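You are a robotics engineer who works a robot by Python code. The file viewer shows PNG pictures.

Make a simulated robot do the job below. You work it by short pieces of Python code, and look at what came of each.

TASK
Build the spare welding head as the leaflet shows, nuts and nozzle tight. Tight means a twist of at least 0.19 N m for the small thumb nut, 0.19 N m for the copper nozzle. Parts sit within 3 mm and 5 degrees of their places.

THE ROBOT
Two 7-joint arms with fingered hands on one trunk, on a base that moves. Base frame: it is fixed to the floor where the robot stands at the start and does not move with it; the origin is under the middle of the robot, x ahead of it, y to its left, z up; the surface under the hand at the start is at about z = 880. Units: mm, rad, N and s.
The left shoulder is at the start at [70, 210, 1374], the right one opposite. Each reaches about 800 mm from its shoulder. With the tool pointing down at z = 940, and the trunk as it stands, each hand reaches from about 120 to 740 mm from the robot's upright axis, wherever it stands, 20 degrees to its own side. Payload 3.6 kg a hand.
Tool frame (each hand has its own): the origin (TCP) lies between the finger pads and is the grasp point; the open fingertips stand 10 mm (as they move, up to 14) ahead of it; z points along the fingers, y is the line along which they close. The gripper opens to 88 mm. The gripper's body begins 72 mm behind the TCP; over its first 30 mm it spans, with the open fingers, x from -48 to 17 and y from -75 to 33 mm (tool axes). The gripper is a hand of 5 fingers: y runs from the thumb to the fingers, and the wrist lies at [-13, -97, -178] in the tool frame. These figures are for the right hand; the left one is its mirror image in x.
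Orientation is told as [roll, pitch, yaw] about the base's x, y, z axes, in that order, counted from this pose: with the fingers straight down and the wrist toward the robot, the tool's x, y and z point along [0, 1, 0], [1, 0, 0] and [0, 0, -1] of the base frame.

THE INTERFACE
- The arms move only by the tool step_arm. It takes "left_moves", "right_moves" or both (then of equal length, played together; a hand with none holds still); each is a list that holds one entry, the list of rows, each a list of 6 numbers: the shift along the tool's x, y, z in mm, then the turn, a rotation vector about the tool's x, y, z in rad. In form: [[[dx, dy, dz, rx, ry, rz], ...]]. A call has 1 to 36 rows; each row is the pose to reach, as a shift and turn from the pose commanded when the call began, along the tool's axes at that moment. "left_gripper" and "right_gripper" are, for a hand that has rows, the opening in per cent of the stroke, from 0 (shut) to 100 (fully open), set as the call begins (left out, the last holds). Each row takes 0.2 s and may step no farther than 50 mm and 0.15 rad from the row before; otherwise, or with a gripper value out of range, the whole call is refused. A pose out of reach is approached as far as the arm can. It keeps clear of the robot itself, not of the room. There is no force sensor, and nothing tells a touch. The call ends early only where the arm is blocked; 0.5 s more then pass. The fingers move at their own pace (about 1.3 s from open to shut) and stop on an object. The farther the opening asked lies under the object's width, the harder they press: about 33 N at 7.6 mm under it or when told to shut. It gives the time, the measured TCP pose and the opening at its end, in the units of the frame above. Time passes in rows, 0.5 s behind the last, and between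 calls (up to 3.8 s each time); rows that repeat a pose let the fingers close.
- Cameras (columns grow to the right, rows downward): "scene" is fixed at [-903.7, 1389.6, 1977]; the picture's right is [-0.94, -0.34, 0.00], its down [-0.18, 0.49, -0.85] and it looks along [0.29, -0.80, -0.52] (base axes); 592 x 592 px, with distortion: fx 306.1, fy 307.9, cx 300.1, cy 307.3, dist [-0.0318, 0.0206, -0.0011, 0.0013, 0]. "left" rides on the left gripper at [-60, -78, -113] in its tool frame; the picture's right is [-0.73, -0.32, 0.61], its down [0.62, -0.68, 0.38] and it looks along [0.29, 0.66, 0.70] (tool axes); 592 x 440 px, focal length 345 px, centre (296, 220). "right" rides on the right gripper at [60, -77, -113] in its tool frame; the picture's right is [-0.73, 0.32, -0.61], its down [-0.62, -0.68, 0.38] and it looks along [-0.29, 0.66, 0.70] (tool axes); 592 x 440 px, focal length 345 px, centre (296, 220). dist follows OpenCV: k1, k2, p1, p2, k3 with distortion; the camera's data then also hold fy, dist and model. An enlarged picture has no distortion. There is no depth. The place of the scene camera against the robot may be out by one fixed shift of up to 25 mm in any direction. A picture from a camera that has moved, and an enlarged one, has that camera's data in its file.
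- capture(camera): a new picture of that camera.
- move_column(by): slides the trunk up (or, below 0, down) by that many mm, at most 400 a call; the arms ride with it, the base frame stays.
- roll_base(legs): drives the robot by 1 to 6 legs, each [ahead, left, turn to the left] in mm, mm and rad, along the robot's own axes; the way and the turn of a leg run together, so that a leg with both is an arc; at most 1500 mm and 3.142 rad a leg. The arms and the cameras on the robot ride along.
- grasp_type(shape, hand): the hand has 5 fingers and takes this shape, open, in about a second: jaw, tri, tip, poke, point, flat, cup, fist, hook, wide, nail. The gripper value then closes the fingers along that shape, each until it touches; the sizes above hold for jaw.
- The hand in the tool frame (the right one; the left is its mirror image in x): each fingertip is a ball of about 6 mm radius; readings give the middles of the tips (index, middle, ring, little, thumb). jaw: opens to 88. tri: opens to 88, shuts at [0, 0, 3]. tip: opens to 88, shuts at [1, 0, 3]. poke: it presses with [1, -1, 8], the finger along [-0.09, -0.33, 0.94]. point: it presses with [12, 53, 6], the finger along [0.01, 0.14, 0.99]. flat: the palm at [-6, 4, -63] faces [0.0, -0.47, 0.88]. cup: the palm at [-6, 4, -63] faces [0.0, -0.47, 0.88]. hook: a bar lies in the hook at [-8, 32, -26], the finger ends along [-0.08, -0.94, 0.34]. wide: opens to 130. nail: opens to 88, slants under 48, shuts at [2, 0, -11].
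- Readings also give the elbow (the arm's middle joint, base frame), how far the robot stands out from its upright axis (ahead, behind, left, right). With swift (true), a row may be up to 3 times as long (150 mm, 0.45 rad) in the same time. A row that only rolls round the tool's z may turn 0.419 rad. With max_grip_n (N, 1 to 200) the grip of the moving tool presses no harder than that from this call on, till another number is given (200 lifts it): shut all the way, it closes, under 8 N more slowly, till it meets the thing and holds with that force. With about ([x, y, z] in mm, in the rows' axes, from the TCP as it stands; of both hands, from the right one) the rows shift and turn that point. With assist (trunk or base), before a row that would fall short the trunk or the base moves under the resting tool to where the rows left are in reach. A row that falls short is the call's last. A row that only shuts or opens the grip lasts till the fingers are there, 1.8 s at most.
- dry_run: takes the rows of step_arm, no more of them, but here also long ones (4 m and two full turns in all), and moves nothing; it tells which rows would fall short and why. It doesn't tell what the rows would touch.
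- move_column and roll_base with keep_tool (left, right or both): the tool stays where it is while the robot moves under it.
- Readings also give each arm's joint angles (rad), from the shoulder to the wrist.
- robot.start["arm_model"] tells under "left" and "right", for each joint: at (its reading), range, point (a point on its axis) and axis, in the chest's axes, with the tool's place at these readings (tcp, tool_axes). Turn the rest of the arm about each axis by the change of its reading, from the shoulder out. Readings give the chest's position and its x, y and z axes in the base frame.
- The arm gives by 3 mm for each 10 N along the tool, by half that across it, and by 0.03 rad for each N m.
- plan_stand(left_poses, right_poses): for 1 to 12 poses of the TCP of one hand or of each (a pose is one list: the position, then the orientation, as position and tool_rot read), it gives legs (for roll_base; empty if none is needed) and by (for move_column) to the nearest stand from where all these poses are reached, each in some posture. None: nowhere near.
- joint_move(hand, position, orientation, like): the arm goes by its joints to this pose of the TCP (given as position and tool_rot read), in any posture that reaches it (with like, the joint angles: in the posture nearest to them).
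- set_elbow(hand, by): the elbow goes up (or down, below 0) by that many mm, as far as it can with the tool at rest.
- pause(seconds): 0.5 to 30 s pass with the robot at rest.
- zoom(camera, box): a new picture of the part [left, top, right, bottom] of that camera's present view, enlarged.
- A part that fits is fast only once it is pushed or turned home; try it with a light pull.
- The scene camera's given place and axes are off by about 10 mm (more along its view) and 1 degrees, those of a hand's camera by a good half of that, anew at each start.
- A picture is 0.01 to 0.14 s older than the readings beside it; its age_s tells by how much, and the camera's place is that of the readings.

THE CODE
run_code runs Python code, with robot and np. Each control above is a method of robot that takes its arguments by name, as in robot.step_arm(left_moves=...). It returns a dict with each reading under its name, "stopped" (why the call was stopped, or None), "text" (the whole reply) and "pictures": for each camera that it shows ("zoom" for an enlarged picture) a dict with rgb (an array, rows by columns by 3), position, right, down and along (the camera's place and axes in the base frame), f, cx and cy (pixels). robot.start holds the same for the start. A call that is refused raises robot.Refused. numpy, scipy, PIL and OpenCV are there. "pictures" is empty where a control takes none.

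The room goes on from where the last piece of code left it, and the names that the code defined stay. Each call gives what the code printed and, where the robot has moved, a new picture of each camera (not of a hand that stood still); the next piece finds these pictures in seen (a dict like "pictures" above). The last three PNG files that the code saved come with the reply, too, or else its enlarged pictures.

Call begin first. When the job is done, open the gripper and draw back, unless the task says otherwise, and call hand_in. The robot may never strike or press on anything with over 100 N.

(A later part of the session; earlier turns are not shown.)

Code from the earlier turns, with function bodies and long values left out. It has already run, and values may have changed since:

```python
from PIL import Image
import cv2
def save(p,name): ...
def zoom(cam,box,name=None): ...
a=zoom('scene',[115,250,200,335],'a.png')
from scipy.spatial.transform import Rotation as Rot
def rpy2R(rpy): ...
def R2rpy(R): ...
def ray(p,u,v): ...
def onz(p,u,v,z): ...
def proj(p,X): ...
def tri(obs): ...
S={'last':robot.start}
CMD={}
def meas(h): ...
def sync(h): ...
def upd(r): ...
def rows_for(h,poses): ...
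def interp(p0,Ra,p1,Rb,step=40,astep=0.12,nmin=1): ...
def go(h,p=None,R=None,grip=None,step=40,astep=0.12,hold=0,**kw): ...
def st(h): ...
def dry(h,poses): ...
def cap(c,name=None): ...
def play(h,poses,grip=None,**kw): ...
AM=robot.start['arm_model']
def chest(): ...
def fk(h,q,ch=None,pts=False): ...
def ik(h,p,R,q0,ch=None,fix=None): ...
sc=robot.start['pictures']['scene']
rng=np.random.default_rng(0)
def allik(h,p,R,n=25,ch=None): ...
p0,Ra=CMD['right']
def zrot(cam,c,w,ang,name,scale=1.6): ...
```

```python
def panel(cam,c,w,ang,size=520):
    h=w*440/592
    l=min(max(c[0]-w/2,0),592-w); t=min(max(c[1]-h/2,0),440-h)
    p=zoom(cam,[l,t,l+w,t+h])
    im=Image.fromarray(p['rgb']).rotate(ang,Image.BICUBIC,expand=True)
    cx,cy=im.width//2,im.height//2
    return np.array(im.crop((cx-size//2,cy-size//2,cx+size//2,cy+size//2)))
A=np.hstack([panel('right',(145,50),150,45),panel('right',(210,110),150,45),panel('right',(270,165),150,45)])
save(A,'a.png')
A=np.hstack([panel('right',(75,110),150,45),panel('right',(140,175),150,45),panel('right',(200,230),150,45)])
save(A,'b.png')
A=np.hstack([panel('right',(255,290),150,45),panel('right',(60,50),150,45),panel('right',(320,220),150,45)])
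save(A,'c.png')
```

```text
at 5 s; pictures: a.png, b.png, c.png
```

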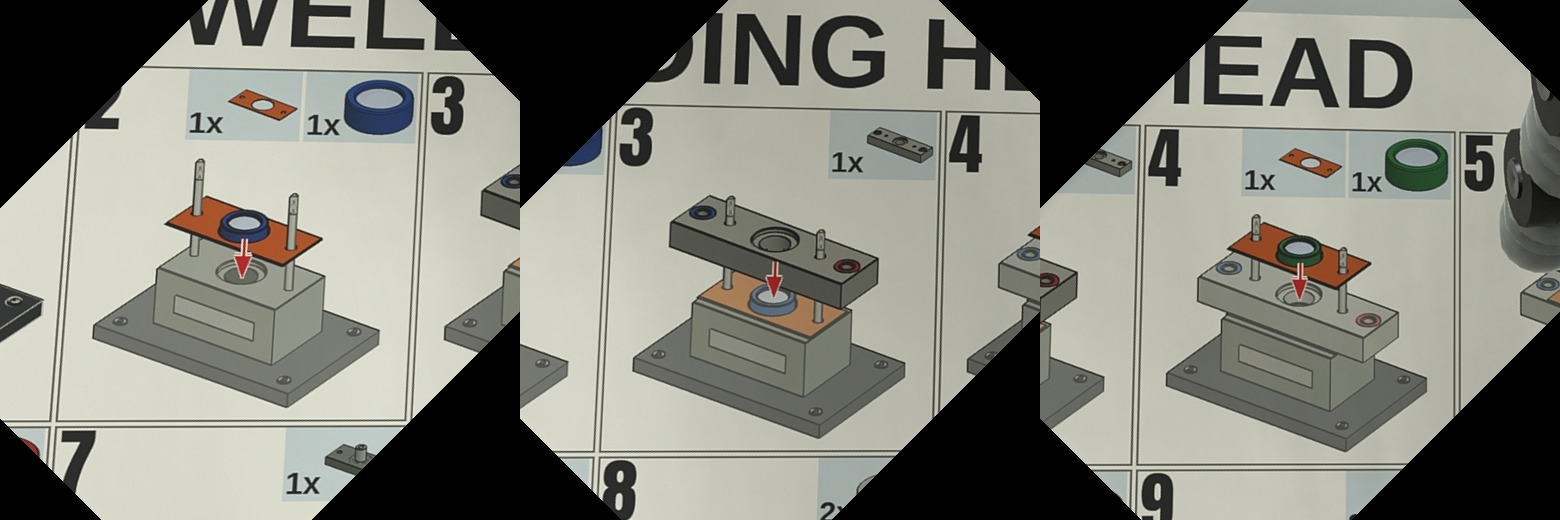

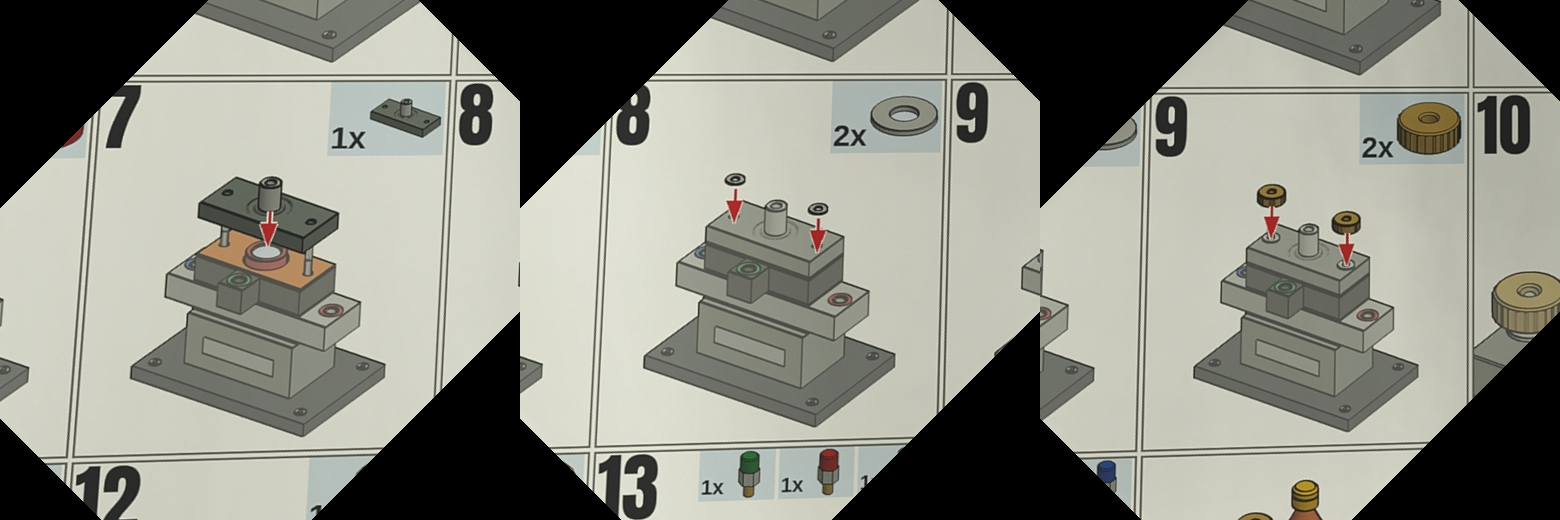

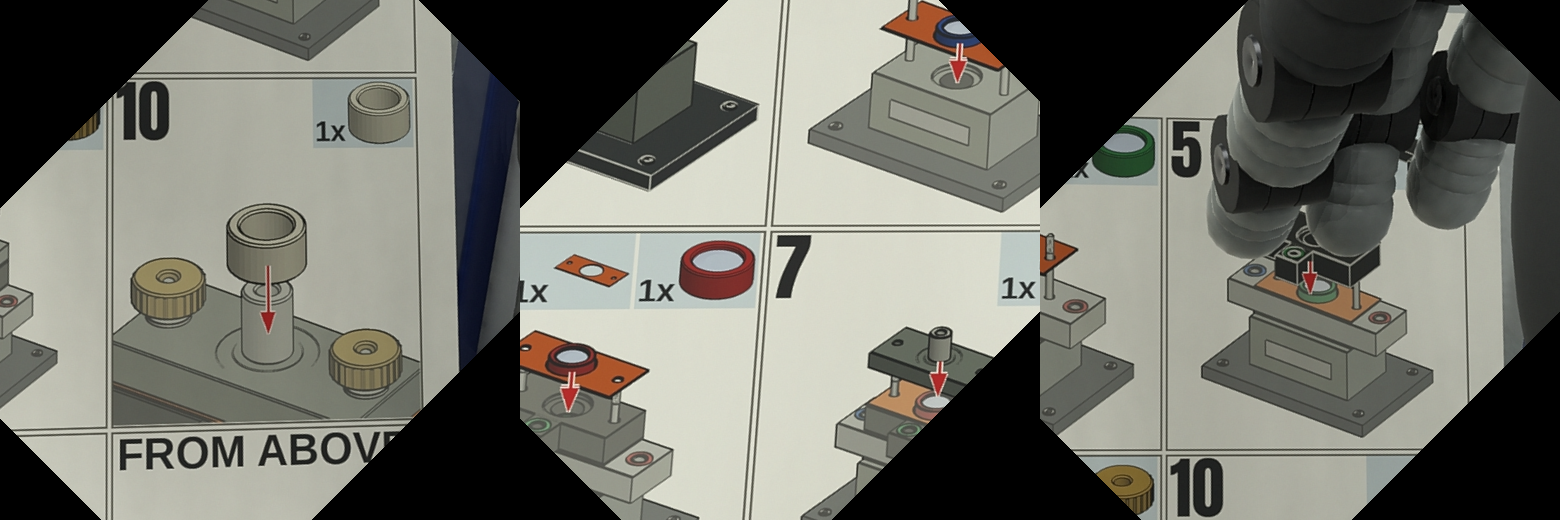

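```python
zoom('scene',[165,270,235,340],'a.png')
p0,Ra=CMD['left']
print(dry('left',interp(p0,Ra,np.array([400,330,1200]),rpy2R([0,0.25,-0.7]))))
r=go('left',[400,330,1200],[0,0.25,-0.7]); st('left')
```

```text
every row is in reach
left fingertips at the last pose, as now bent (base frame): [[432.0, 295.0, 1187.0], [441.0, 305.0, 1186.0], [451.0, 316.0, 1189.0], [461.0, 324.0, 1205.0], [362.0, 360.0, 1213.0]]
left t 7.4 pos [ 399.5  330.2 1200.3] rpy [0.001, 0.245, -0.701] open 87.6 err [-0.5  0.2  0.3] q [-0.161, 1.946, 0.028, 2.145, 1.876, -0.86, -0.161]
at 7 s; pictures: scene, left, a.png
```

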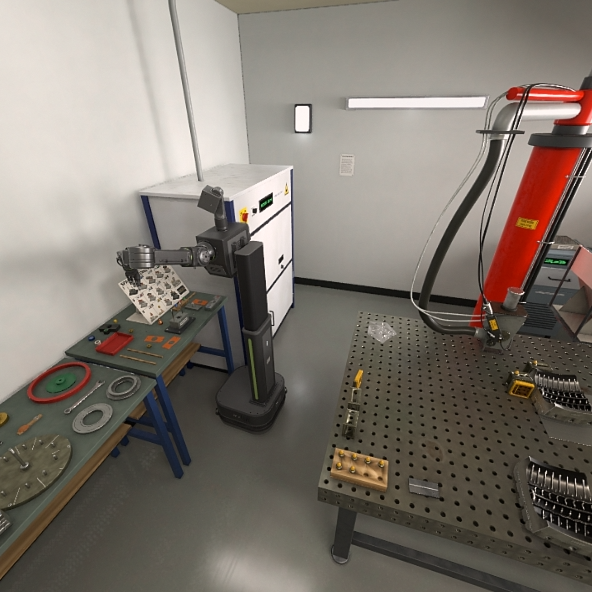

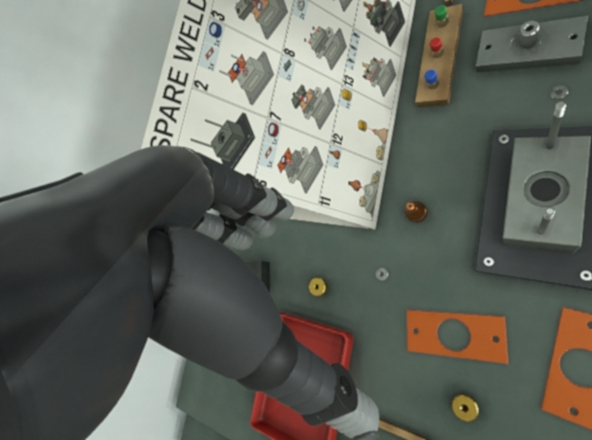

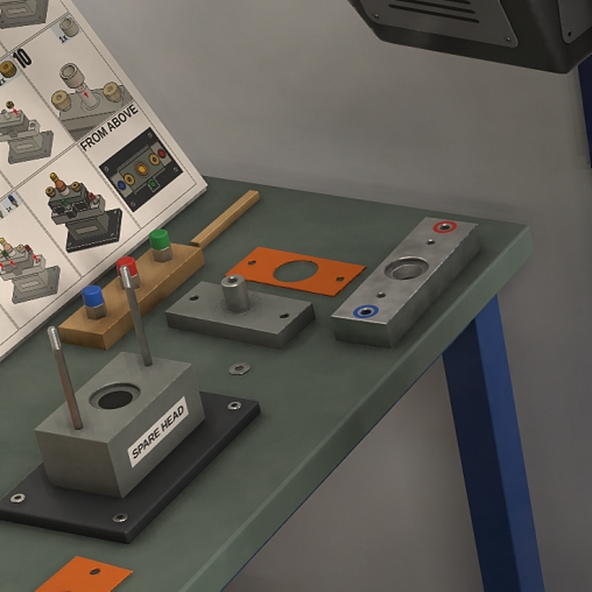

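```python
L1=seen['left']
A=np.hstack([panel('left',(215,135),150,-77),panel('left',(350,180),150,-77),panel('left',(365,120),150,-77)])
save(A,'a.png')
p0,Ra=CMD['left']
print(dry('left',interp(p0,Ra,np.array([620,400,1170]),rpy2R([0,0.0,-1.2]))))
r=go('left',[620,400,1170],[0,0.0,-1.2]); st('left')
```

```text
left hand would fall short: row 6 (row 6: joint 1, 5 at its end (1 is at the shoulder); short by 36.0 mm and 0.087 rad; another posture of the arm reaches the last pose; with assist the robot looks for a place from which the rows are in reach)
left fingertips at the last pose, as now bent (base frame): [[632.0, 352.0, 1170.0], [646.0, 356.0, 1169.0], [659.0, 361.0, 1172.0], [670.0, 368.0, 1188.0], [601.0, 446.0, 1171.0]]
!! ['left hand out of reach, approached as far as the arm can: row 6 (row 6: joint 1, 5 at its end (1 is at the shoulder); short by 34.0 mm and 0.087 rad)']
Traceback (most recent call last):
  File "code13", line 6, in <module>
    r=go('left',[620,400,1170],[0,0.0,-1.2]); st('left')
  File "code4", line 36, in go
    return play(h,ps,grip,**kw)
  File "code5", line 13, in play
    raise RuntimeError('move short/stopped '+str(short)+str(r.get('stopped')))
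RuntimeError: move short/stopped ['left hand out of reach, approached as far as the arm can: row 6 (row 6: joint 1, 5 at its end (1 is at the shoulder); short by 34.0 mm and 0.087 rad)']None
at 10 s; pictures: scene, left, a.png
```

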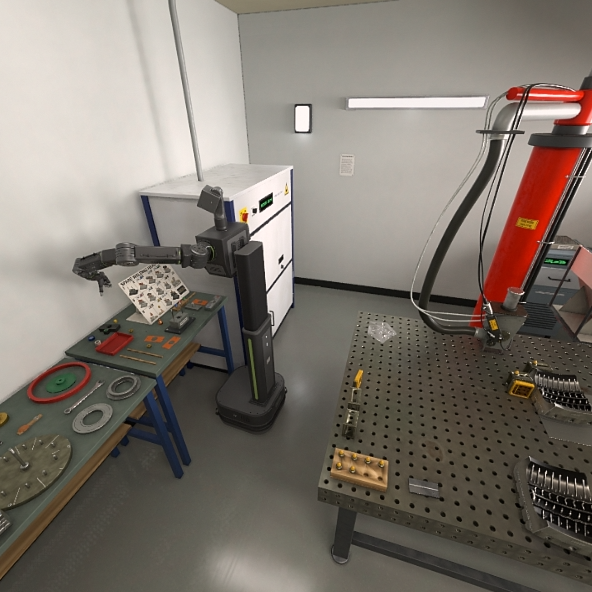

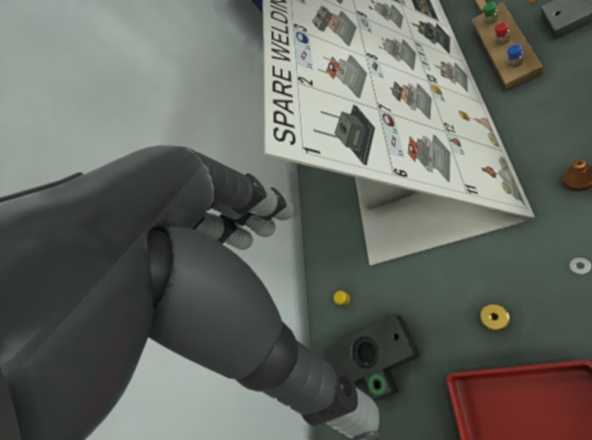

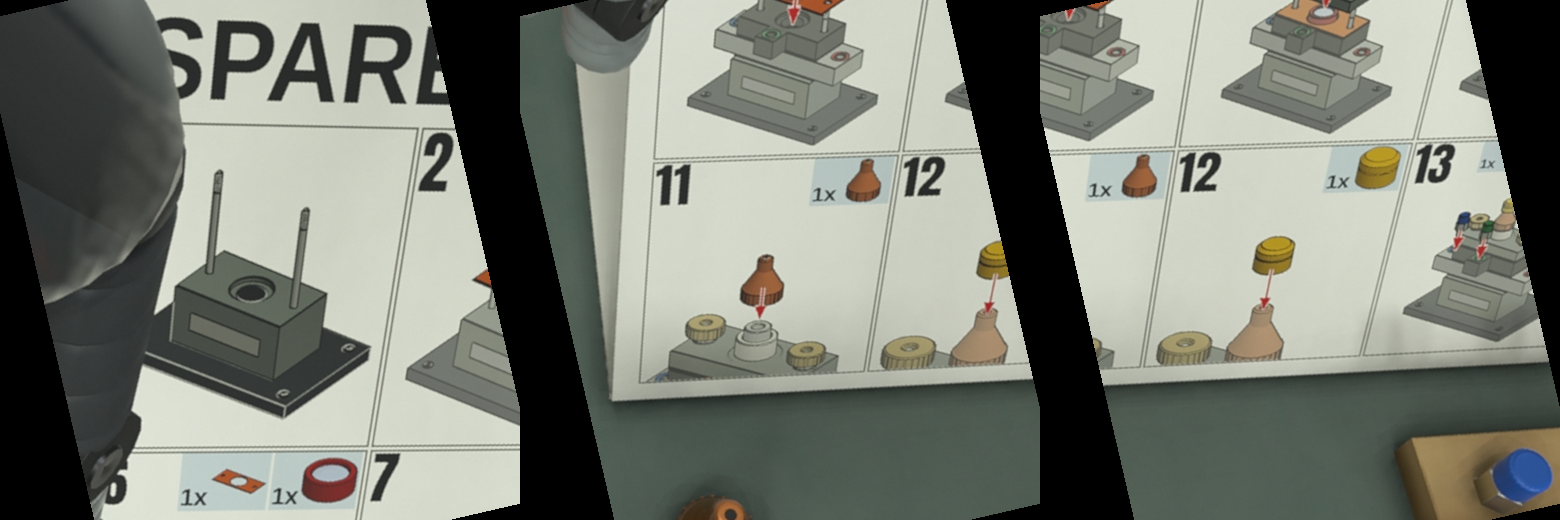

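```python
st('left')
L2=seen['left']
zoom('left',[240,100,460,263],'a.png')
zoom('left',[280,270,500,433],'b.png')
zoom('scene',[60,295,160,395],'c.png')
```

```text
left t 9.9 pos [ 587.8  388.7 1176.4] rpy [-0.011, 0.034, -1.124] open 87.6 err [0. 0. 0.] q [-1.154, 2.314, 0.604, 0.993, 2.843, -1.087, -1.48]
at 10 s; pictures: a.png, b.png, c.png
```

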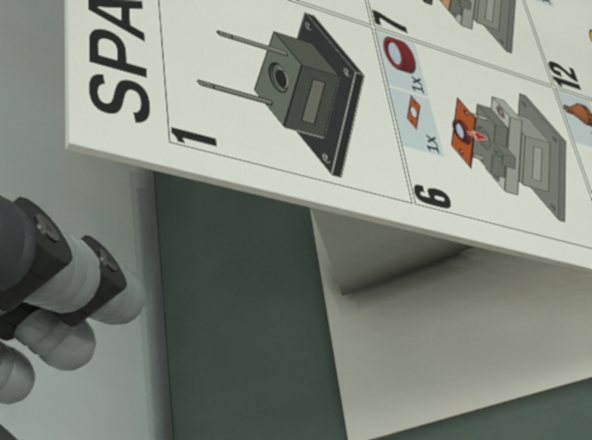

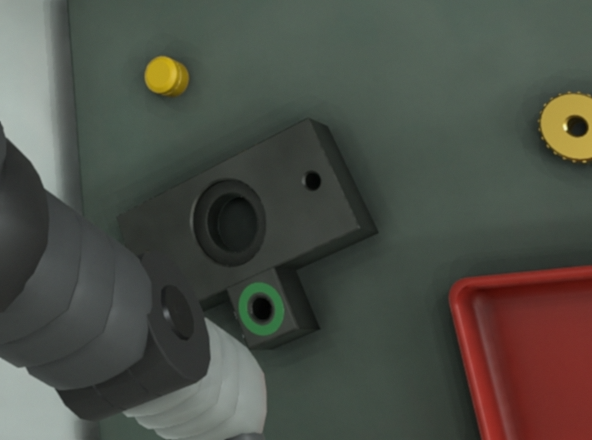

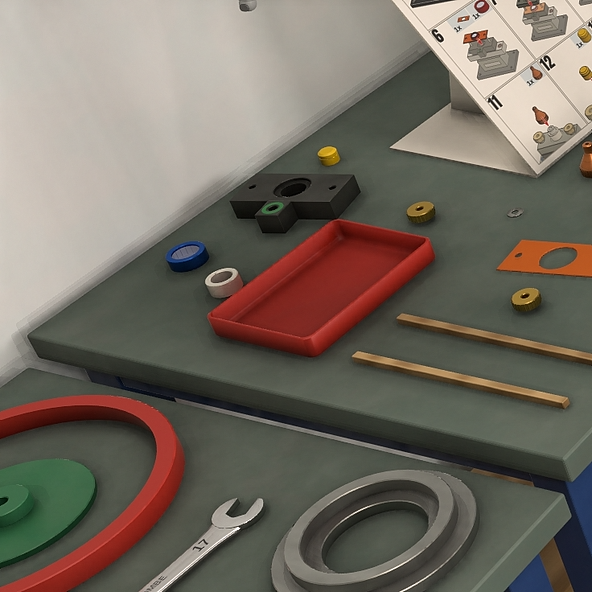

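```python
zoom('scene',[0,350,200,550],'a.png')
zoom('scene',[310,300,530,520],'b.png')
zoom('scene',[130,310,250,430],'c.png')
```

```text
at 10 s; pictures: a.png, b.png, c.png
```

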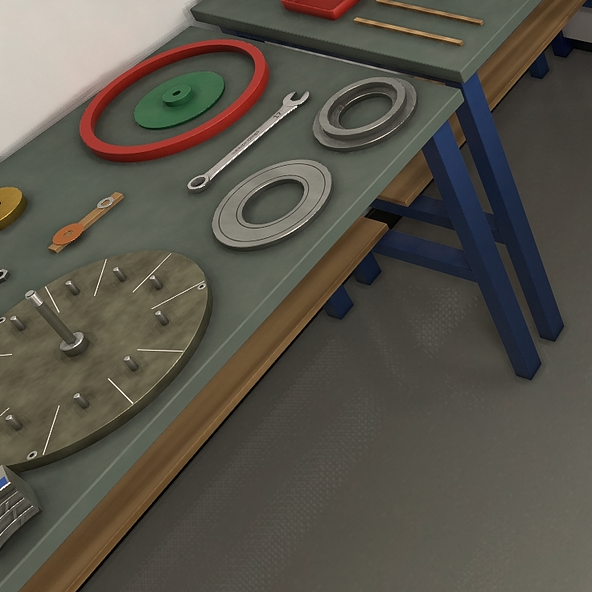

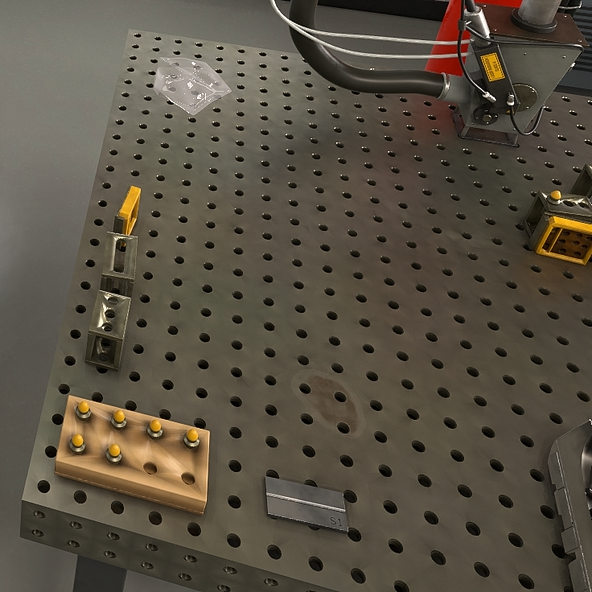

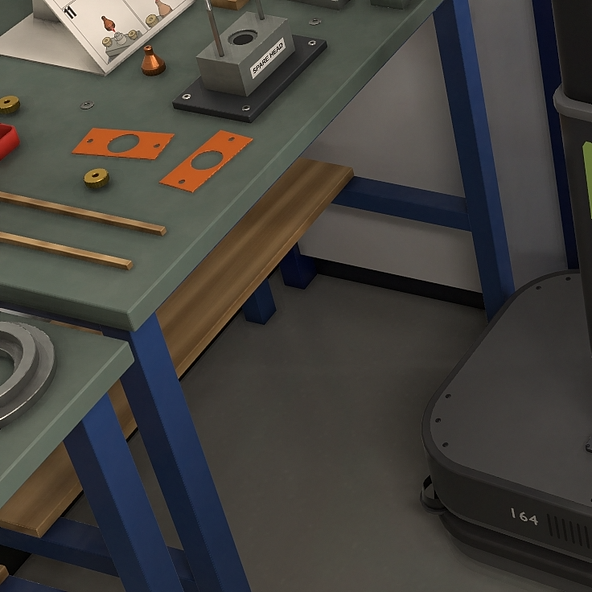

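```python
L0=robot.start['pictures']['left']
print('TL',tri([(L0,365,35),(L2,265,155)]))
print('BL',tri([(L0,538,242),(L2,533,216),(L1,377,229)]))
print('yellow',tri([(L0,394,157),(L2,341,297)]))
print('nut',tri([(L0,433,252),(L2,494,317),(L1,317,286)]))
print('washer',tri([(L0,507,287),(L2,580,265),(L1,381,274)]))
print('back edge',onz(L2,300,165,880),onz(L2,309,345,880),onz(L0,258,258,880),onz(L0,417,100,880))
Rr=cap('right')
print('TR',tri([(a,342,66),(Rr,356,166)]))
p0,Ra=CMD['right']
for tgt,rp in (([560,-200,1230],[0,-0.3,0.6]),([620,-280,1200],[0,-0.2,0.9]),([640,-250,1230],[0,-0.1,0.9])):
    ps=interp(p0,Ra,np.array(tgt),rpy2R(rp))
    print(dry('right',ps))
    q,e=ik('right',np.array(tgt),rpy2R(rp),np.array(S['last']['right_joint angles']));print(q,e,fk('right',q,pts=True)[2][3:6])
```

```text
TL (array([ 648.547,  269.091, 1135.317]), array([0.18, 0.18]))
BL (array([491.61 , 260.215, 876.109]), array([1.87, 0.59, 2.46]))
yellow (array([730.289, 313.509, 878.917]), array([0.54, 0.54]))
nut (array([552.657, 359.668, 883.99 ]), array([2.07, 1.75, 0.54]))
washer (array([469.332, 318.945, 876.27 ]), array([1.9 , 1.07, 1.06]))
back edge [797.463  66.971 880.   ] [782.821 372.649 880.   ] [754.951 626.202 880.   ] [794.694 224.166 880.   ]
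TR (array([ 606.214,  -84.499, 1172.13 ]), array([16.33, 16.33]))
every row is in reach
right fingertips at the last pose, as now bent (base frame): [[597.0, -169.0, 1242.0], [606.0, -179.0, 1241.0], [613.0, -191.0, 1244.0], [615.0, -206.0, 1259.0], [521.0, -226.0, 1213.0]]
[ 0.6    0.583 -0.155  1.949  0.965 -1.414 -0.089] 3.370939250642469e-05 [array([ 242.091, -373.087, 1178.897]), array([ 322.763, -356.479, 1231.354]), array([ 447.375, -292.328, 1371.27 ])]
every row is in reach
right fingertips at the last pose, as now bent (base frame): [[647.0, -238.0, 1207.0], [658.0, -246.0, 1206.0], [669.0, -255.0, 1209.0], [676.0, -267.0, 1224.0], [590.0, -318.0, 1188.0]]
[ 0.881  0.675 -0.322  1.306  1.358 -1.414 -0.716] 7.678080422428625e-05 [array([ 279.186, -392.339, 1241.296]), array([ 373.07 , -404.812, 1265.094]), array([ 548.875, -389.861, 1355.037])]
every row is in reach
right fingertips at the last pose, as now bent (base frame): [[667.0, -208.0, 1232.0], [679.0, -216.0, 1231.0], [689.0, -225.0, 1234.0], [697.0, -235.0, 1250.0], [610.0, -288.0, 1223.0]]
[ 1.116  0.657 -0.59   1.206  1.381 -1.414 -0.614] 9.340694891201727e-05 [array([ 310.157, -382.369, 1286.757]), array([ 404.566, -385.574, 1311.505]), array([ 578.906, -347.231, 1397.269])]
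at 10 s; pictures: scene
```

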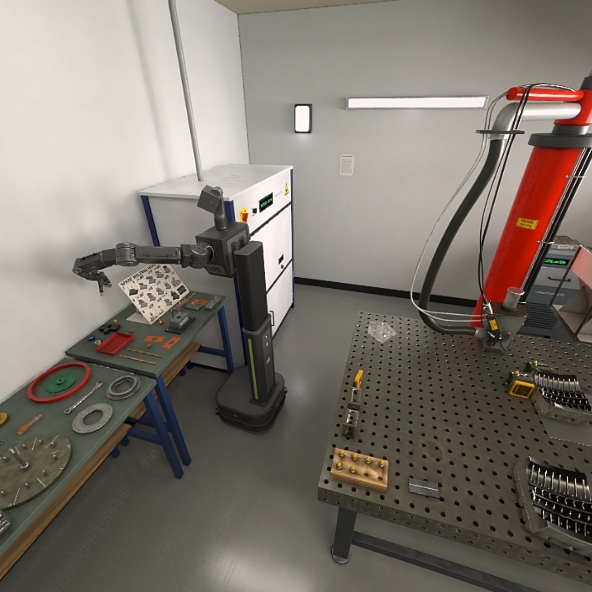

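```python
off=np.array([-35,33,0])
for u,v in ((310,280),(480,312)):
    print(onz(sc,130+u*120/592,310+v*120/592,0))
for u,v in ((320,490),(362,312)):
    print([onz(sc,u,v,z) for z in (800,900)])
for tgt,rp in (([660,430,1020],[0,0,-1.1]),([680,430,1020],[0,-0.3,-1.0]),([700,400,1000],[0,-0.3,-1.1])):
    print(tgt)
    for q,m,el in allik('left',tgt,rpy2R(rp),15)[:4]: print(q,round(m,2),el)
    p0,Ra=CMD['left']
    print(dry('left',interp(p0,Ra,np.array(tgt),rpy2R(rp))))
```

```text
[ 788.705 -292.107    0.   ]
[ 436.396 -330.659    0.   ]
[array([-762.813,  786.597,  800.   ]), array([-774.783,  837.829,  900.   ])]
[array([-685.103, -508.985,  800.   ]), array([-703.675, -347.678,  900.   ])]
[660, 430, 1020]
left hand would fall short: row 1, 2, 3, 4, 5 (row 1: joint 1, 5 at its end (1 is at the shoulder); short by 33.0 mm and 0.0 rad; no clear posture reaches the last pose from here; it does with the base 100.0 mm ahead and 0.0 to the left and the trunk moved by -150.0; with assist the robot looks for a place from which the rows are in reach)
left fingertips at the last pose, as now bent (base frame): [[677.0, 385.0, 1018.0], [690.0, 391.0, 1017.0], [703.0, 397.0, 1020.0], [714.0, 405.0, 1036.0], [637.0, 476.0, 1020.0]]
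[680, 430, 1020]
left hand would fall short: row 1, 2, 3, 4, 5 (row 1: joint 1, 5 at its end (1 is at the shoulder); short by 35.0 mm and 0.07 rad; no clear posture reaches the last pose from here; it does with the base 71.0 mm ahead and 71.0 to the left and the trunk moved by -150.0; with assist the robot looks for a place from which the rows are in reach)
left fingertips at the last pose, as now bent (base frame): [[701.0, 388.0, 1033.0], [713.0, 395.0, 1032.0], [725.0, 403.0, 1035.0], [732.0, 416.0, 1050.0], [654.0, 471.0, 1005.0]]
[700, 400, 1000]
left hand would fall short: row 1, 2, 3, 4, 5, 6 (row 1: joint 1, 5 at its end (1 is at the shoulder); short by 33.0 mm and 0.052 rad; no clear posture reaches the last pose from here; it does with the base 200.0 mm ahead and 0.0 to the left; with assist the robot looks for a place from which the rows are in reach)
left fingertips at the last pose, as now bent (base frame): [[717.0, 357.0, 1013.0], [730.0, 362.0, 1012.0], [742.0, 369.0, 1015.0], [750.0, 381.0, 1030.0], [678.0, 444.0, 985.0]]
at 10 s; pictures: scene
```

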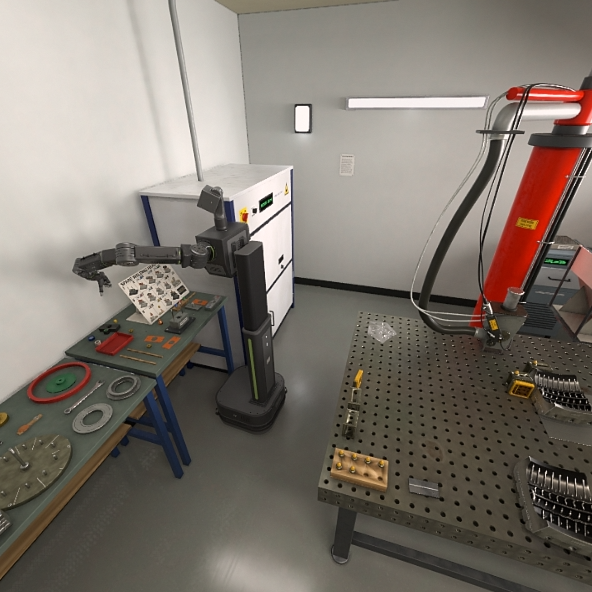

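```python
CAMT={'left':(np.array([-60,-78,-113.]),np.array([[-0.73,-0.32,0.61],[0.62,-0.68,0.38],[0.29,0.66,0.70]])),
      'right':(np.array([60,-77,-113.]),np.array([[-0.73,0.32,-0.61],[-0.62,-0.68,0.38],[-0.29,0.66,0.70]]))}
for h in ('left','right'):
    p=robot.start['pictures'][h]; P=np.array(robot.start[h+'_position']);R=rpy2R(robot.start[h+'_tool_rot'])
    CAMT[h]=(R.T@(p['position']-P),np.array([R.T@p['right'],R.T@p['down'],R.T@p['along']])); print(CAMT[h])
def vcam(h,P,R):
    t,M=CAMT[h]; return dict(position=P+R@t,right=R@M[0],down=R@M[1],along=R@M[2],f=344.9,cx=296.,cy=220.)
from matplotlib.path import Path
handL=Path([(0,195),(160,140),(295,200),(270,250),(380,410),(380,440),(0,440)])
BL=np.array([492,260,878.]);TL=np.array([648,269,1135.]);BR=np.array([522,-165,878.])
def vis(cam,X):
    uv=proj(cam,X); ok=(uv[:,0]>0)&(uv[:,0]<592)&(uv[:,1]>0)&(uv[:,1]<440)&((X-cam['position'])@cam['along']>0)&~handL.contains_points(uv)
    o=cam['position']
    for (A,e1,e2) in ((BL,BR-BL,TL-BL),(np.array([650,190,878.]),np.array([20,-280,0.]),np.array([0,0,255.]))):
        for i,x in enumerate(X):
            s=np.linalg.solve(np.c_[e1,e2,o-x],o-A)
            if (s>0).all() and (s<1).all(): ok[i]=False
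    return ok
G=np.array([(x,y,885.) for x in (700,740,780) for y in (-140,-70,0,70,140)])
res=[]
cp,cR=chest()
for it in range(1500):
    P=np.array([rng.uniform(600,740),rng.uniform(200,520),rng.uniform(980,1250)]); rp=[rng.uniform(-0.5,0.3),rng.uniform(-0.6,0.2),rng.uniform(-1.2,-0.2)]
    if P[2]<1190 and P[1]<370: continue
    R=rpy2R(rp); v=vis(vcam('left',P,R),G).sum()
    if v>=11:
        q,e=ik('left',P,R,np.array([0.2,1.5,-0.4,1.2,1.4,-0.8,0.]),(cp+[0,200,-100],cR))
        rg=np.array(AM['left']['range']);m=np.min(np.minimum(q-rg[:,0],rg[:,1]-q))
        if e<1: res.append((v,m,P,np.array(rp),q))
for o in sorted(res,key=lambda o:-o[0]-3*o[1])[:10]: print(o)
```

```text
(array([ -57.829,  -76.869, -112.916]), array([[-0.725, -0.321,  0.61 ],
       [ 0.624, -0.681,  0.383],
       [ 0.293,  0.658,  0.694]]))
(array([  60.397,  -78.386, -112.664]), array([[-0.726,  0.322, -0.608],
       [-0.624, -0.681,  0.384],
       [-0.29 ,  0.658,  0.695]]))
Traceback (most recent call last):
  File "code18", line 9, in <module>
    from matplotlib.path import Path
ModuleNotFoundError: No module named 'matplotlib'
at 10 s; pictures: none, as the robot has not moved
```

```python
handL=np.array([(0,195),(160,140),(295,200),(270,250),(380,410),(380,440),(0,440)],np.float32)
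BL=np.array([492,260,878.]);TL=np.array([648,269,1135.]);BR=np.array([522,-165,878.])
def vis(cam,X):
    uv=proj(cam,X); ok=(uv[:,0]>0)&(uv[:,0]<592)&(uv[:,1]>0)&(uv[:,1]<440)&((X-cam['position'])@cam['along']>0)&np.array([cv2.pointPolygonTest(handL,(float(u),float(v)),False)<0 for u,v in uv])
    o=cam['position']
    for (A,e1,e2) in ((BL,BR-BL,TL-BL),(np.array([650,190,878.]),np.array([20,-280,0.]),np.array([0,0,255.]))):
        for i,x in enumerate(X):
            s=np.linalg.solve(np.c_[e1,e2,o-x],o-A)
            if (s>0).all() and (s<1).all(): ok[i]=False
    return ok
G=np.array([(x,y,885.) for x in (700,740,780) for y in (-140,-70,0,70,140)])
res=[]
cp,cR=chest()
import time;t0=time.time()
for it in range(4000):
    P=np.array([rng.uniform(600,735),rng.uniform(100,520),rng.uniform(980,1300)]); rp=[rng.uniform(-0.6,0.3),rng.uniform(-0.6,0.3),rng.uniform(-1.2,-0.2)]
    if P[2]<1190 and P[1]<370: continue
    R=rpy2R(rp); v=vis(vcam('left',P,R),G).sum()
    if v>=9:
        q,e=ik('left',P,R,np.array([0.2,1.5,-0.4,1.2,1.4,-0.8,0.]),(cp+[40,200,-100],cR))
        rg=np.array(AM['left']['range']);m=np.min(np.minimum(q-rg[:,0],rg[:,1]-q))
        if e<1: res.append((v,round(m,2),P,np.array(rp),q))
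    if time.time()-t0>40: break
for o in sorted(res,key=lambda o:-o[0]-3*o[1])[:10]: print(o)
```

```text
(np.int64(15), np.float64(0.09), array([ 714.693,  307.955, 1208.484]), array([-0.311, -0.29 , -0.817]), array([ 1.326,  0.366, -0.641,  0.935,  1.51 , -1.328, -0.402]))
(np.int64(15), np.float64(0.0), array([ 666.455,  382.111, 1098.721]), array([-0.559,  0.268, -0.677]), array([ 1.522,  0.478, -1.481,  0.682,  2.092, -1.414, -0.266]))
(np.int64(15), np.float64(0.0), array([ 713.442,  304.56 , 1247.471]), array([-0.452, -0.469, -0.965]), array([ 1.506,  0.3  , -0.781,  0.517,  1.961, -1.414, -0.752]))
(np.int64(15), np.float64(0.0), array([ 689.447,  447.831, 1071.677]), array([-0.186, -0.345, -1.02 ]), array([ 1.077,  0.55 , -0.512,  0.802,  1.669, -1.414, -1.039]))
(np.int64(15), np.float64(0.0), array([ 708.102,  390.101, 1171.978]), array([-0.586, -0.22 , -0.648]), array([ 1.295,  0.468, -0.614,  0.74 ,  1.682, -1.414, -0.417]))
(np.int64(15), np.float64(0.0), array([ 703.735,  376.94 , 1265.457]), array([-0.507,  0.023, -0.497]), array([ 1.69 ,  0.485, -1.177,  0.711,  1.872, -1.414, -0.06 ]))
(np.int64(15), np.float64(0.0), array([ 685.003,  471.397, 1130.263]), array([-0.399, -0.119, -0.604]), array([ 1.166,  0.654, -0.596,  0.963,  1.559, -1.414, -0.403]))
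(np.int64(14), np.float64(0.0), array([ 649.511,  453.605, 1141.565]), array([-0.523, -0.196, -0.909]), array([ 1.517,  0.732, -1.467,  0.779,  2.455, -1.414, -0.807]))
(np.int64(14), np.float64(0.0), array([ 727.032,  331.255, 1274.918]), array([-0.297,  0.088, -0.436]), array([ 1.795,  0.253, -1.261,  0.506,  1.691, -1.414, -0.042]))
(np.int64(14), np.float64(0.0), array([ 661.943,  422.326, 1269.995]), array([-0.246,  0.231, -0.52 ]), array([ 2.019,  0.566, -1.85 ,  0.882,  2.166, -1.414, -0.108]))
at 10 s; pictures: none, as the robot has not moved
```

```python
_go=go
def go(h,p=None,R=None,grip=None,step=40,astep=0.12,hold=0,check=True,**kw):
    p0,Ra=CMD[h]
    p=p0 if p is None else np.asarray(p,float)
    if R is None: R=Ra
    elif np.shape(R)==(3,): R=rpy2R(R)
    ps=interp(p0,Ra,p,R,step,astep)
    if check and (np.linalg.norm(p-p0)>25 or Rot.from_matrix(Ra.T@R).magnitude()>0.1):
        t=dry(h,ps if len(ps)<=36 else interp(p0,Ra,p,R,40,0.12))
        if 'every row' not in t: raise RuntimeError('dry: '+t)
    return play(h,ps+[ps[-1]]*hold,grip,**kw)
def base(legs,**kw):
    r=upd(robot.roll_base(legs=legs,**kw)); sync('left');sync('right'); print('base',r['robot x, y, heading'],r['chest position']); return r
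def col(by,**kw):
    r=upd(robot.move_column(by=by,**kw)); sync('left');sync('right'); print('chest',r['chest position']); return r
go('left',[470,380,1210],[0,0,-0.4]); st('left')
base([[0,200,0]]); st('left'); st('right')
```

```text
left t 12.5 pos [ 468.6  381.3 1208.9] rpy [0.008, 0.0, -0.402] open 87.6 err [-1.4  1.3 -1.1] q [-0.208, 2.171, -0.185, 1.965, 2.241, -0.37, -0.312]
base [1.5, 201.2, 0.001] [3.1, 205.0, 1374.2]
left t 14.8 pos [ 469.1  583.7 1208.7] rpy [0.006, -0.001, -0.405] open 87.6 err [0. 0. 0.] q [-0.201, 2.166, -0.19, 1.965, 2.241, -0.372, -0.316]
right t 14.8 pos [ 427.8  111.2 1139.2] rpy [0.006, -0.373, 0.278] open 87.6 err [0. 0. 0.] q [-0.033, 0.113, -0.316, 2.503, 0.021, -1.415, 0.108]
at 15 s; pictures: scene, right, left
```

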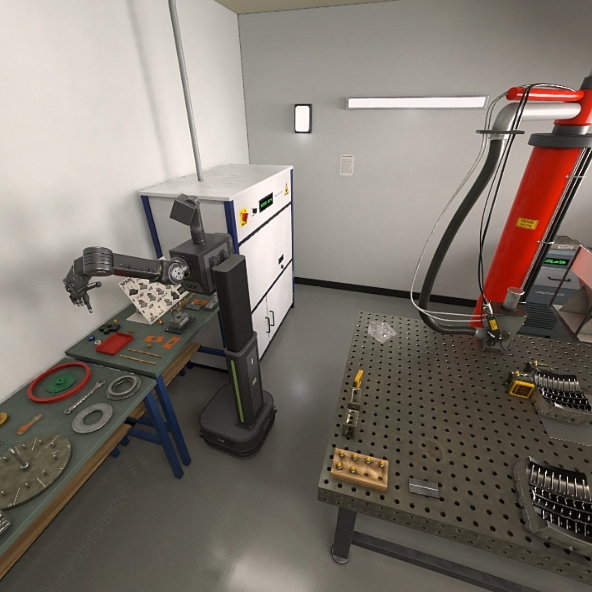

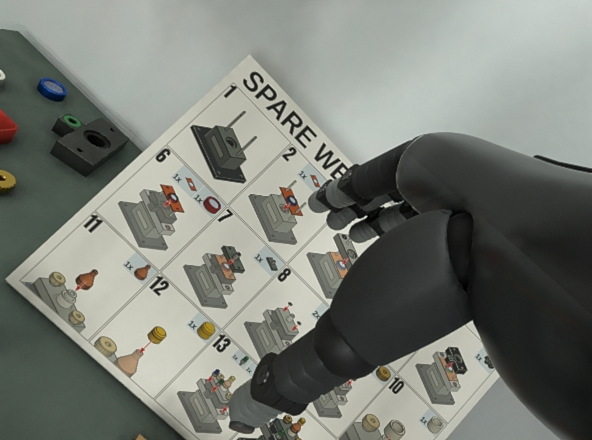

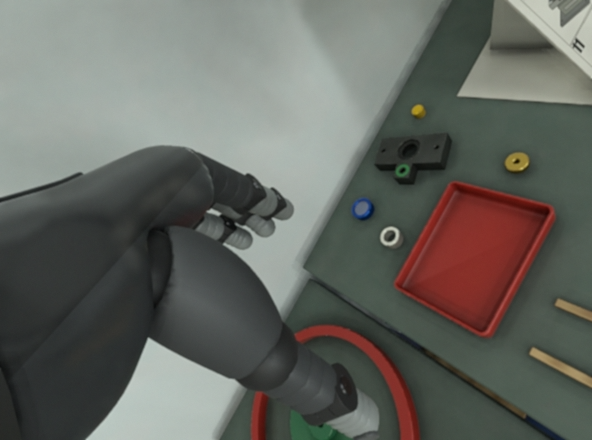

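```python
L3=seen['left'];R3=seen['right']
p0,Ra=CMD['left']
for tgt,rp in (([670,470,1150],[-0.4,-0.12,-0.6]),([660,480,1180],[-0.3,-0.1,-0.6]),([640,470,1180],[-0.3,-0.1,-0.6])):
    t=dry('left',interp(p0,Ra,np.array(tgt),rpy2R(rp))); print(t, vis(vcam('left',np.array(tgt),rpy2R(rp)),G).sum())
    if 'every row' in t:
        go('left',tgt,rp); st('left'); break
```

```text
left hand would fall short: row 5, 6 (row 5: joint 1, 5 at its end (1 is at the shoulder); short by 31.0 mm and 0.07 rad; another posture of the arm reaches the last pose; with assist the robot looks for a place from which the rows are in reach)
left fingertips at the last pose, as now bent (base frame): [[707.0, 437.0, 1156.0], [715.0, 446.0, 1150.0], [724.0, 458.0, 1147.0], [731.0, 475.0, 1157.0], [629.0, 497.0, 1143.0]] 14
left hand would fall short: row 6 (row 6: joint 1, 5 at its end (1 is at the shoulder); short by 37.0 mm and 0.07 rad; another posture of the arm reaches the last pose; with assist the robot looks for a place from which the rows are in reach)
left fingertips at the last pose, as now bent (base frame): [[697.0, 447.0, 1185.0], [706.0, 457.0, 1180.0], [714.0, 469.0, 1178.0], [721.0, 484.0, 1190.0], [619.0, 507.0, 1174.0]] 12
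left hand would fall short: row 6 (row 6: joint 1, 5 at its end (1 is at the shoulder); short by 21.0 mm and 0.035 rad; another posture of the arm reaches the last pose; with assist the robot looks for a place from which the rows are in reach)
left fingertips at the last pose, as now bent (base frame): [[677.0, 437.0, 1184.0], [686.0, 447.0, 1180.0], [694.0, 459.0, 1178.0], [701.0, 475.0, 1190.0], [599.0, 497.0, 1174.0]] 9
at 15 s; pictures: scene
```

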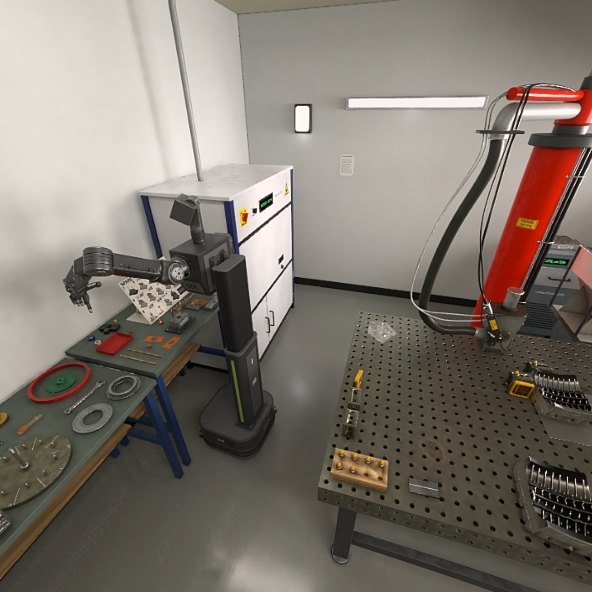

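```python
def jm(h,p,rp,like=None):
    kw={} if like is None else dict(like=[float(x) for x in like])
    r=upd(robot.joint_move(hand=h,position=[float(x) for x in p],orientation=[float(x) for x in rp],**kw)); CMD[h]=(np.array(p,float),rpy2R(rp)); st(h); return r
tgt=np.array([500,560,1180.]);rp=[-0.2,-0.2,-0.4]
q,e=ik('left',tgt,rpy2R(rp),np.array([1.2,0.9,-1.0,1.9,1.2,-1.2,0.5]));print(q,e)
q0=np.array(S['last']['left_joint angles'])
for s in np.linspace(0,1,9): print(fk('left',q0+(q-q0)*s)[0])
jm('left',tgt,rp,q)
p0,Ra=CMD['left']
for tgt,rp in (([670,470,1150],[-0.4,-0.12,-0.6]),([660,480,1180],[-0.3,-0.1,-0.6]),([640,470,1180],[-0.3,-0.1,-0.6])):
    t=dry('left',interp(p0,Ra,np.array(tgt),rpy2R(rp))); print(t, vis(vcam('left',np.array(tgt),rpy2R(rp)),G).sum())
    if 'every row' in t:
        go('left',tgt,rp); st('left'); break
```

```text
[ 0.974  1.51  -1.087  1.835  1.871 -0.658 -0.225] 5.1572436054270187e-05
[ 469.105  580.871 1209.783]
[ 462.606  606.968 1214.772]
[ 457.115  623.964 1213.591]
[ 454.58   631.801 1207.875]
[ 456.144  630.853 1199.679]
[ 462.114  621.901 1191.131]
[ 472.076  606.097 1184.131]
[ 485.099  584.901 1180.125]
[ 500.  560. 1180.]
left t 17.3 pos [ 500.2  557.4 1179.5] rpy [-0.201, -0.2, -0.394] open 87.6 err [ 0.2 -2.6 -0.5] q [0.761, 1.501, -0.866, 1.84, 1.843, -0.668, -0.204]
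every row is in reach
left fingertips at the last pose, as now bent (base frame): [[707.0, 438.0, 1156.0], [716.0, 447.0, 1150.0], [724.0, 459.0, 1147.0], [731.0, 476.0, 1157.0], [629.0, 498.0, 1143.0]] 14
left t 18.8 pos [ 671.4  467.7 1149.9] rpy [-0.403, -0.125, -0.602] open 87.6 err [ 1.4 -2.3 -0.1] q [1.211, 0.588, -0.866, 0.667, 1.775, -1.237, -0.648]
at 19 s; pictures: scene, right, left
```

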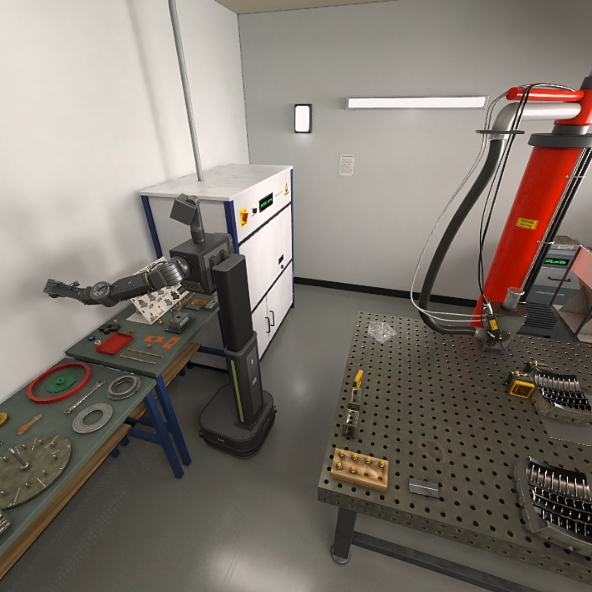

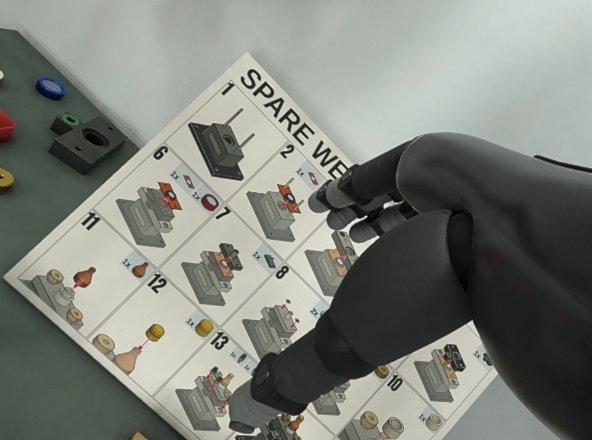

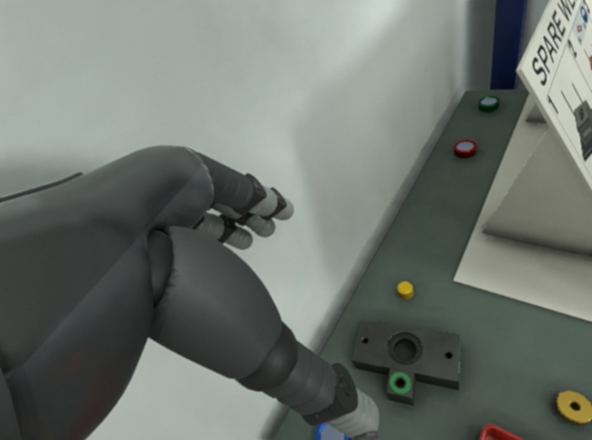

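```python
L4=seen['left']
Z4=zoom('left',[410,60,592,195],'a.png')
Z4b=zoom('left',[330,160,592,355],'b.png')
for n,u,v,z in [('green',489,101,888),('red',465,146,888),('yellow',405,287,888),('foot corner',454,279,878),('foot far',527,97,878),('bench corner',466,91,878),('back edge',345,305,878),('gusset',484,232,880),('gusset2',527,121,880)]:
    print(n,onz(L4,u,v,z))
print('TL',tri([(L0,365,35),(L2,265,155),(L4,516,70),(R3,250,54)]))
```

```text
green [ 764.109 -102.346  888.   ]
red [757.269  31.087 888.   ]
yellow [726.185 311.965 888.   ]
foot corner [683.29 271.4  878.  ]
foot far [ 712.703 -136.491  878.   ]
bench corner [ 820.58  -150.194  878.   ]
back edge [784.533 363.303 878.   ]
gusset [676.434 189.458 880.   ]
gusset2 [693.459 -61.719 880.   ]
TL (array([ 643.33 ,  271.944, 1142.129]), array([3.4 , 2.86, 0.28, 4.65]))
at 19 s; pictures: a.png, b.png
```

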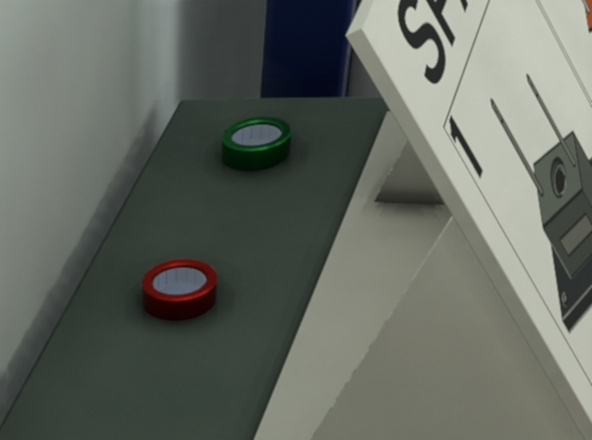

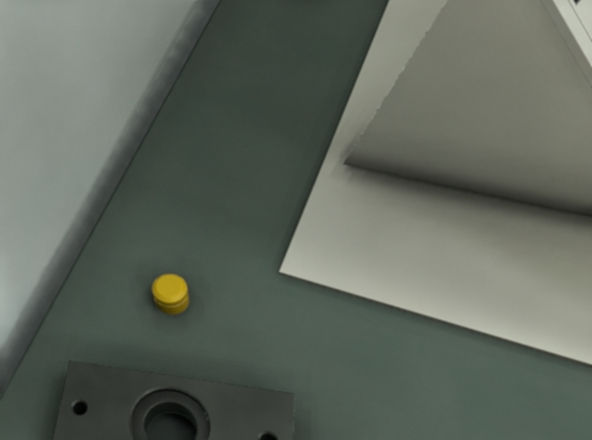

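```python
SA=zoom('scene',[35,235,185,345],'a.png')
SB=zoom('scene',[130,300,300,480],'b.png')
SC=zoom('scene',[150,180,300,380],'c.png')
q=np.array(S['last']['left_joint angles']);P=fk('left',q,pts=True)
print(np.array(P[2]));print(proj(SA,np.array(P[2]+[P[0]])))
print(S['last']['text'])
```

```text
[[  71.943  341.98  1374.866]
 [  71.971  409.88  1374.936]
 [ 143.67   460.857 1347.991]
 [ 328.974  561.589 1298.314]
 [ 421.699  590.117 1287.43 ]
 [ 619.322  598.789 1297.699]
 [ 640.746  563.282 1261.6  ]]
[[580.724 218.741]
 [542.906 241.426]
 [468.236 270.999]
 [289.41  321.149]
 [212.416 327.129]
 [ 83.349 295.445]
 [111.414 305.411]
 [197.47  340.213]]
t: 18.8
left_position: [671.4, 467.7, 1149.9]
left_tool_rot: [-0.403, -0.125, -0.602]
left_opening: 87.6
left_shape: jaw
left_fingertips: [[-4.5, 48.8, 2.2], [9.4, 51.2, 2.5], [22.9, 50.3, 0.3], [36.5, 48.1, -15.8], [-0.1, -49.2, 0.7]]
left_joint angles: [1.211, 0.588, -0.866, 0.667, 1.775, -1.237, -0.648]
left_elbow: [329.2, 562.5, 1298.2]
right_position: [429.2, 107.1, 1139.3]
right_tool_rot: [0.008, -0.375, 0.276]
right_opening: 87.6
right_shape: jaw
right_fingertips: [[4.7, 49.4, 1.3], [-9.0, 50.0, 2.3], [-23.2, 49.7, 0.2], [-35.7, 47.7, -16.2], [-0.5, -50.0, 1.0]]
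right_joint angles: [-0.038, 0.112, -0.316, 2.51, 0.017, -1.417, 0.106]
right_elbow: [87.0, -36.0, 1068.5]
left joints allow a turn about the tool's z of: [0.175, -1.92]
trunk travel left (down, up): [-910.0, 30.0]
robot x, y, heading: [1.5, 201.1, 0.001]
stands out: [740.0, 267.0, 458.0, 297.0]
chest position: [3.7, 201.8, 1374.6]
chest axes: [[1.0, -0.0003, -0.0024], [0.0003, 1.0, -0.0005], [0.0024, 0.0005, 1.0]]
at 19 s; pictures: a.png, b.png, c.png
```

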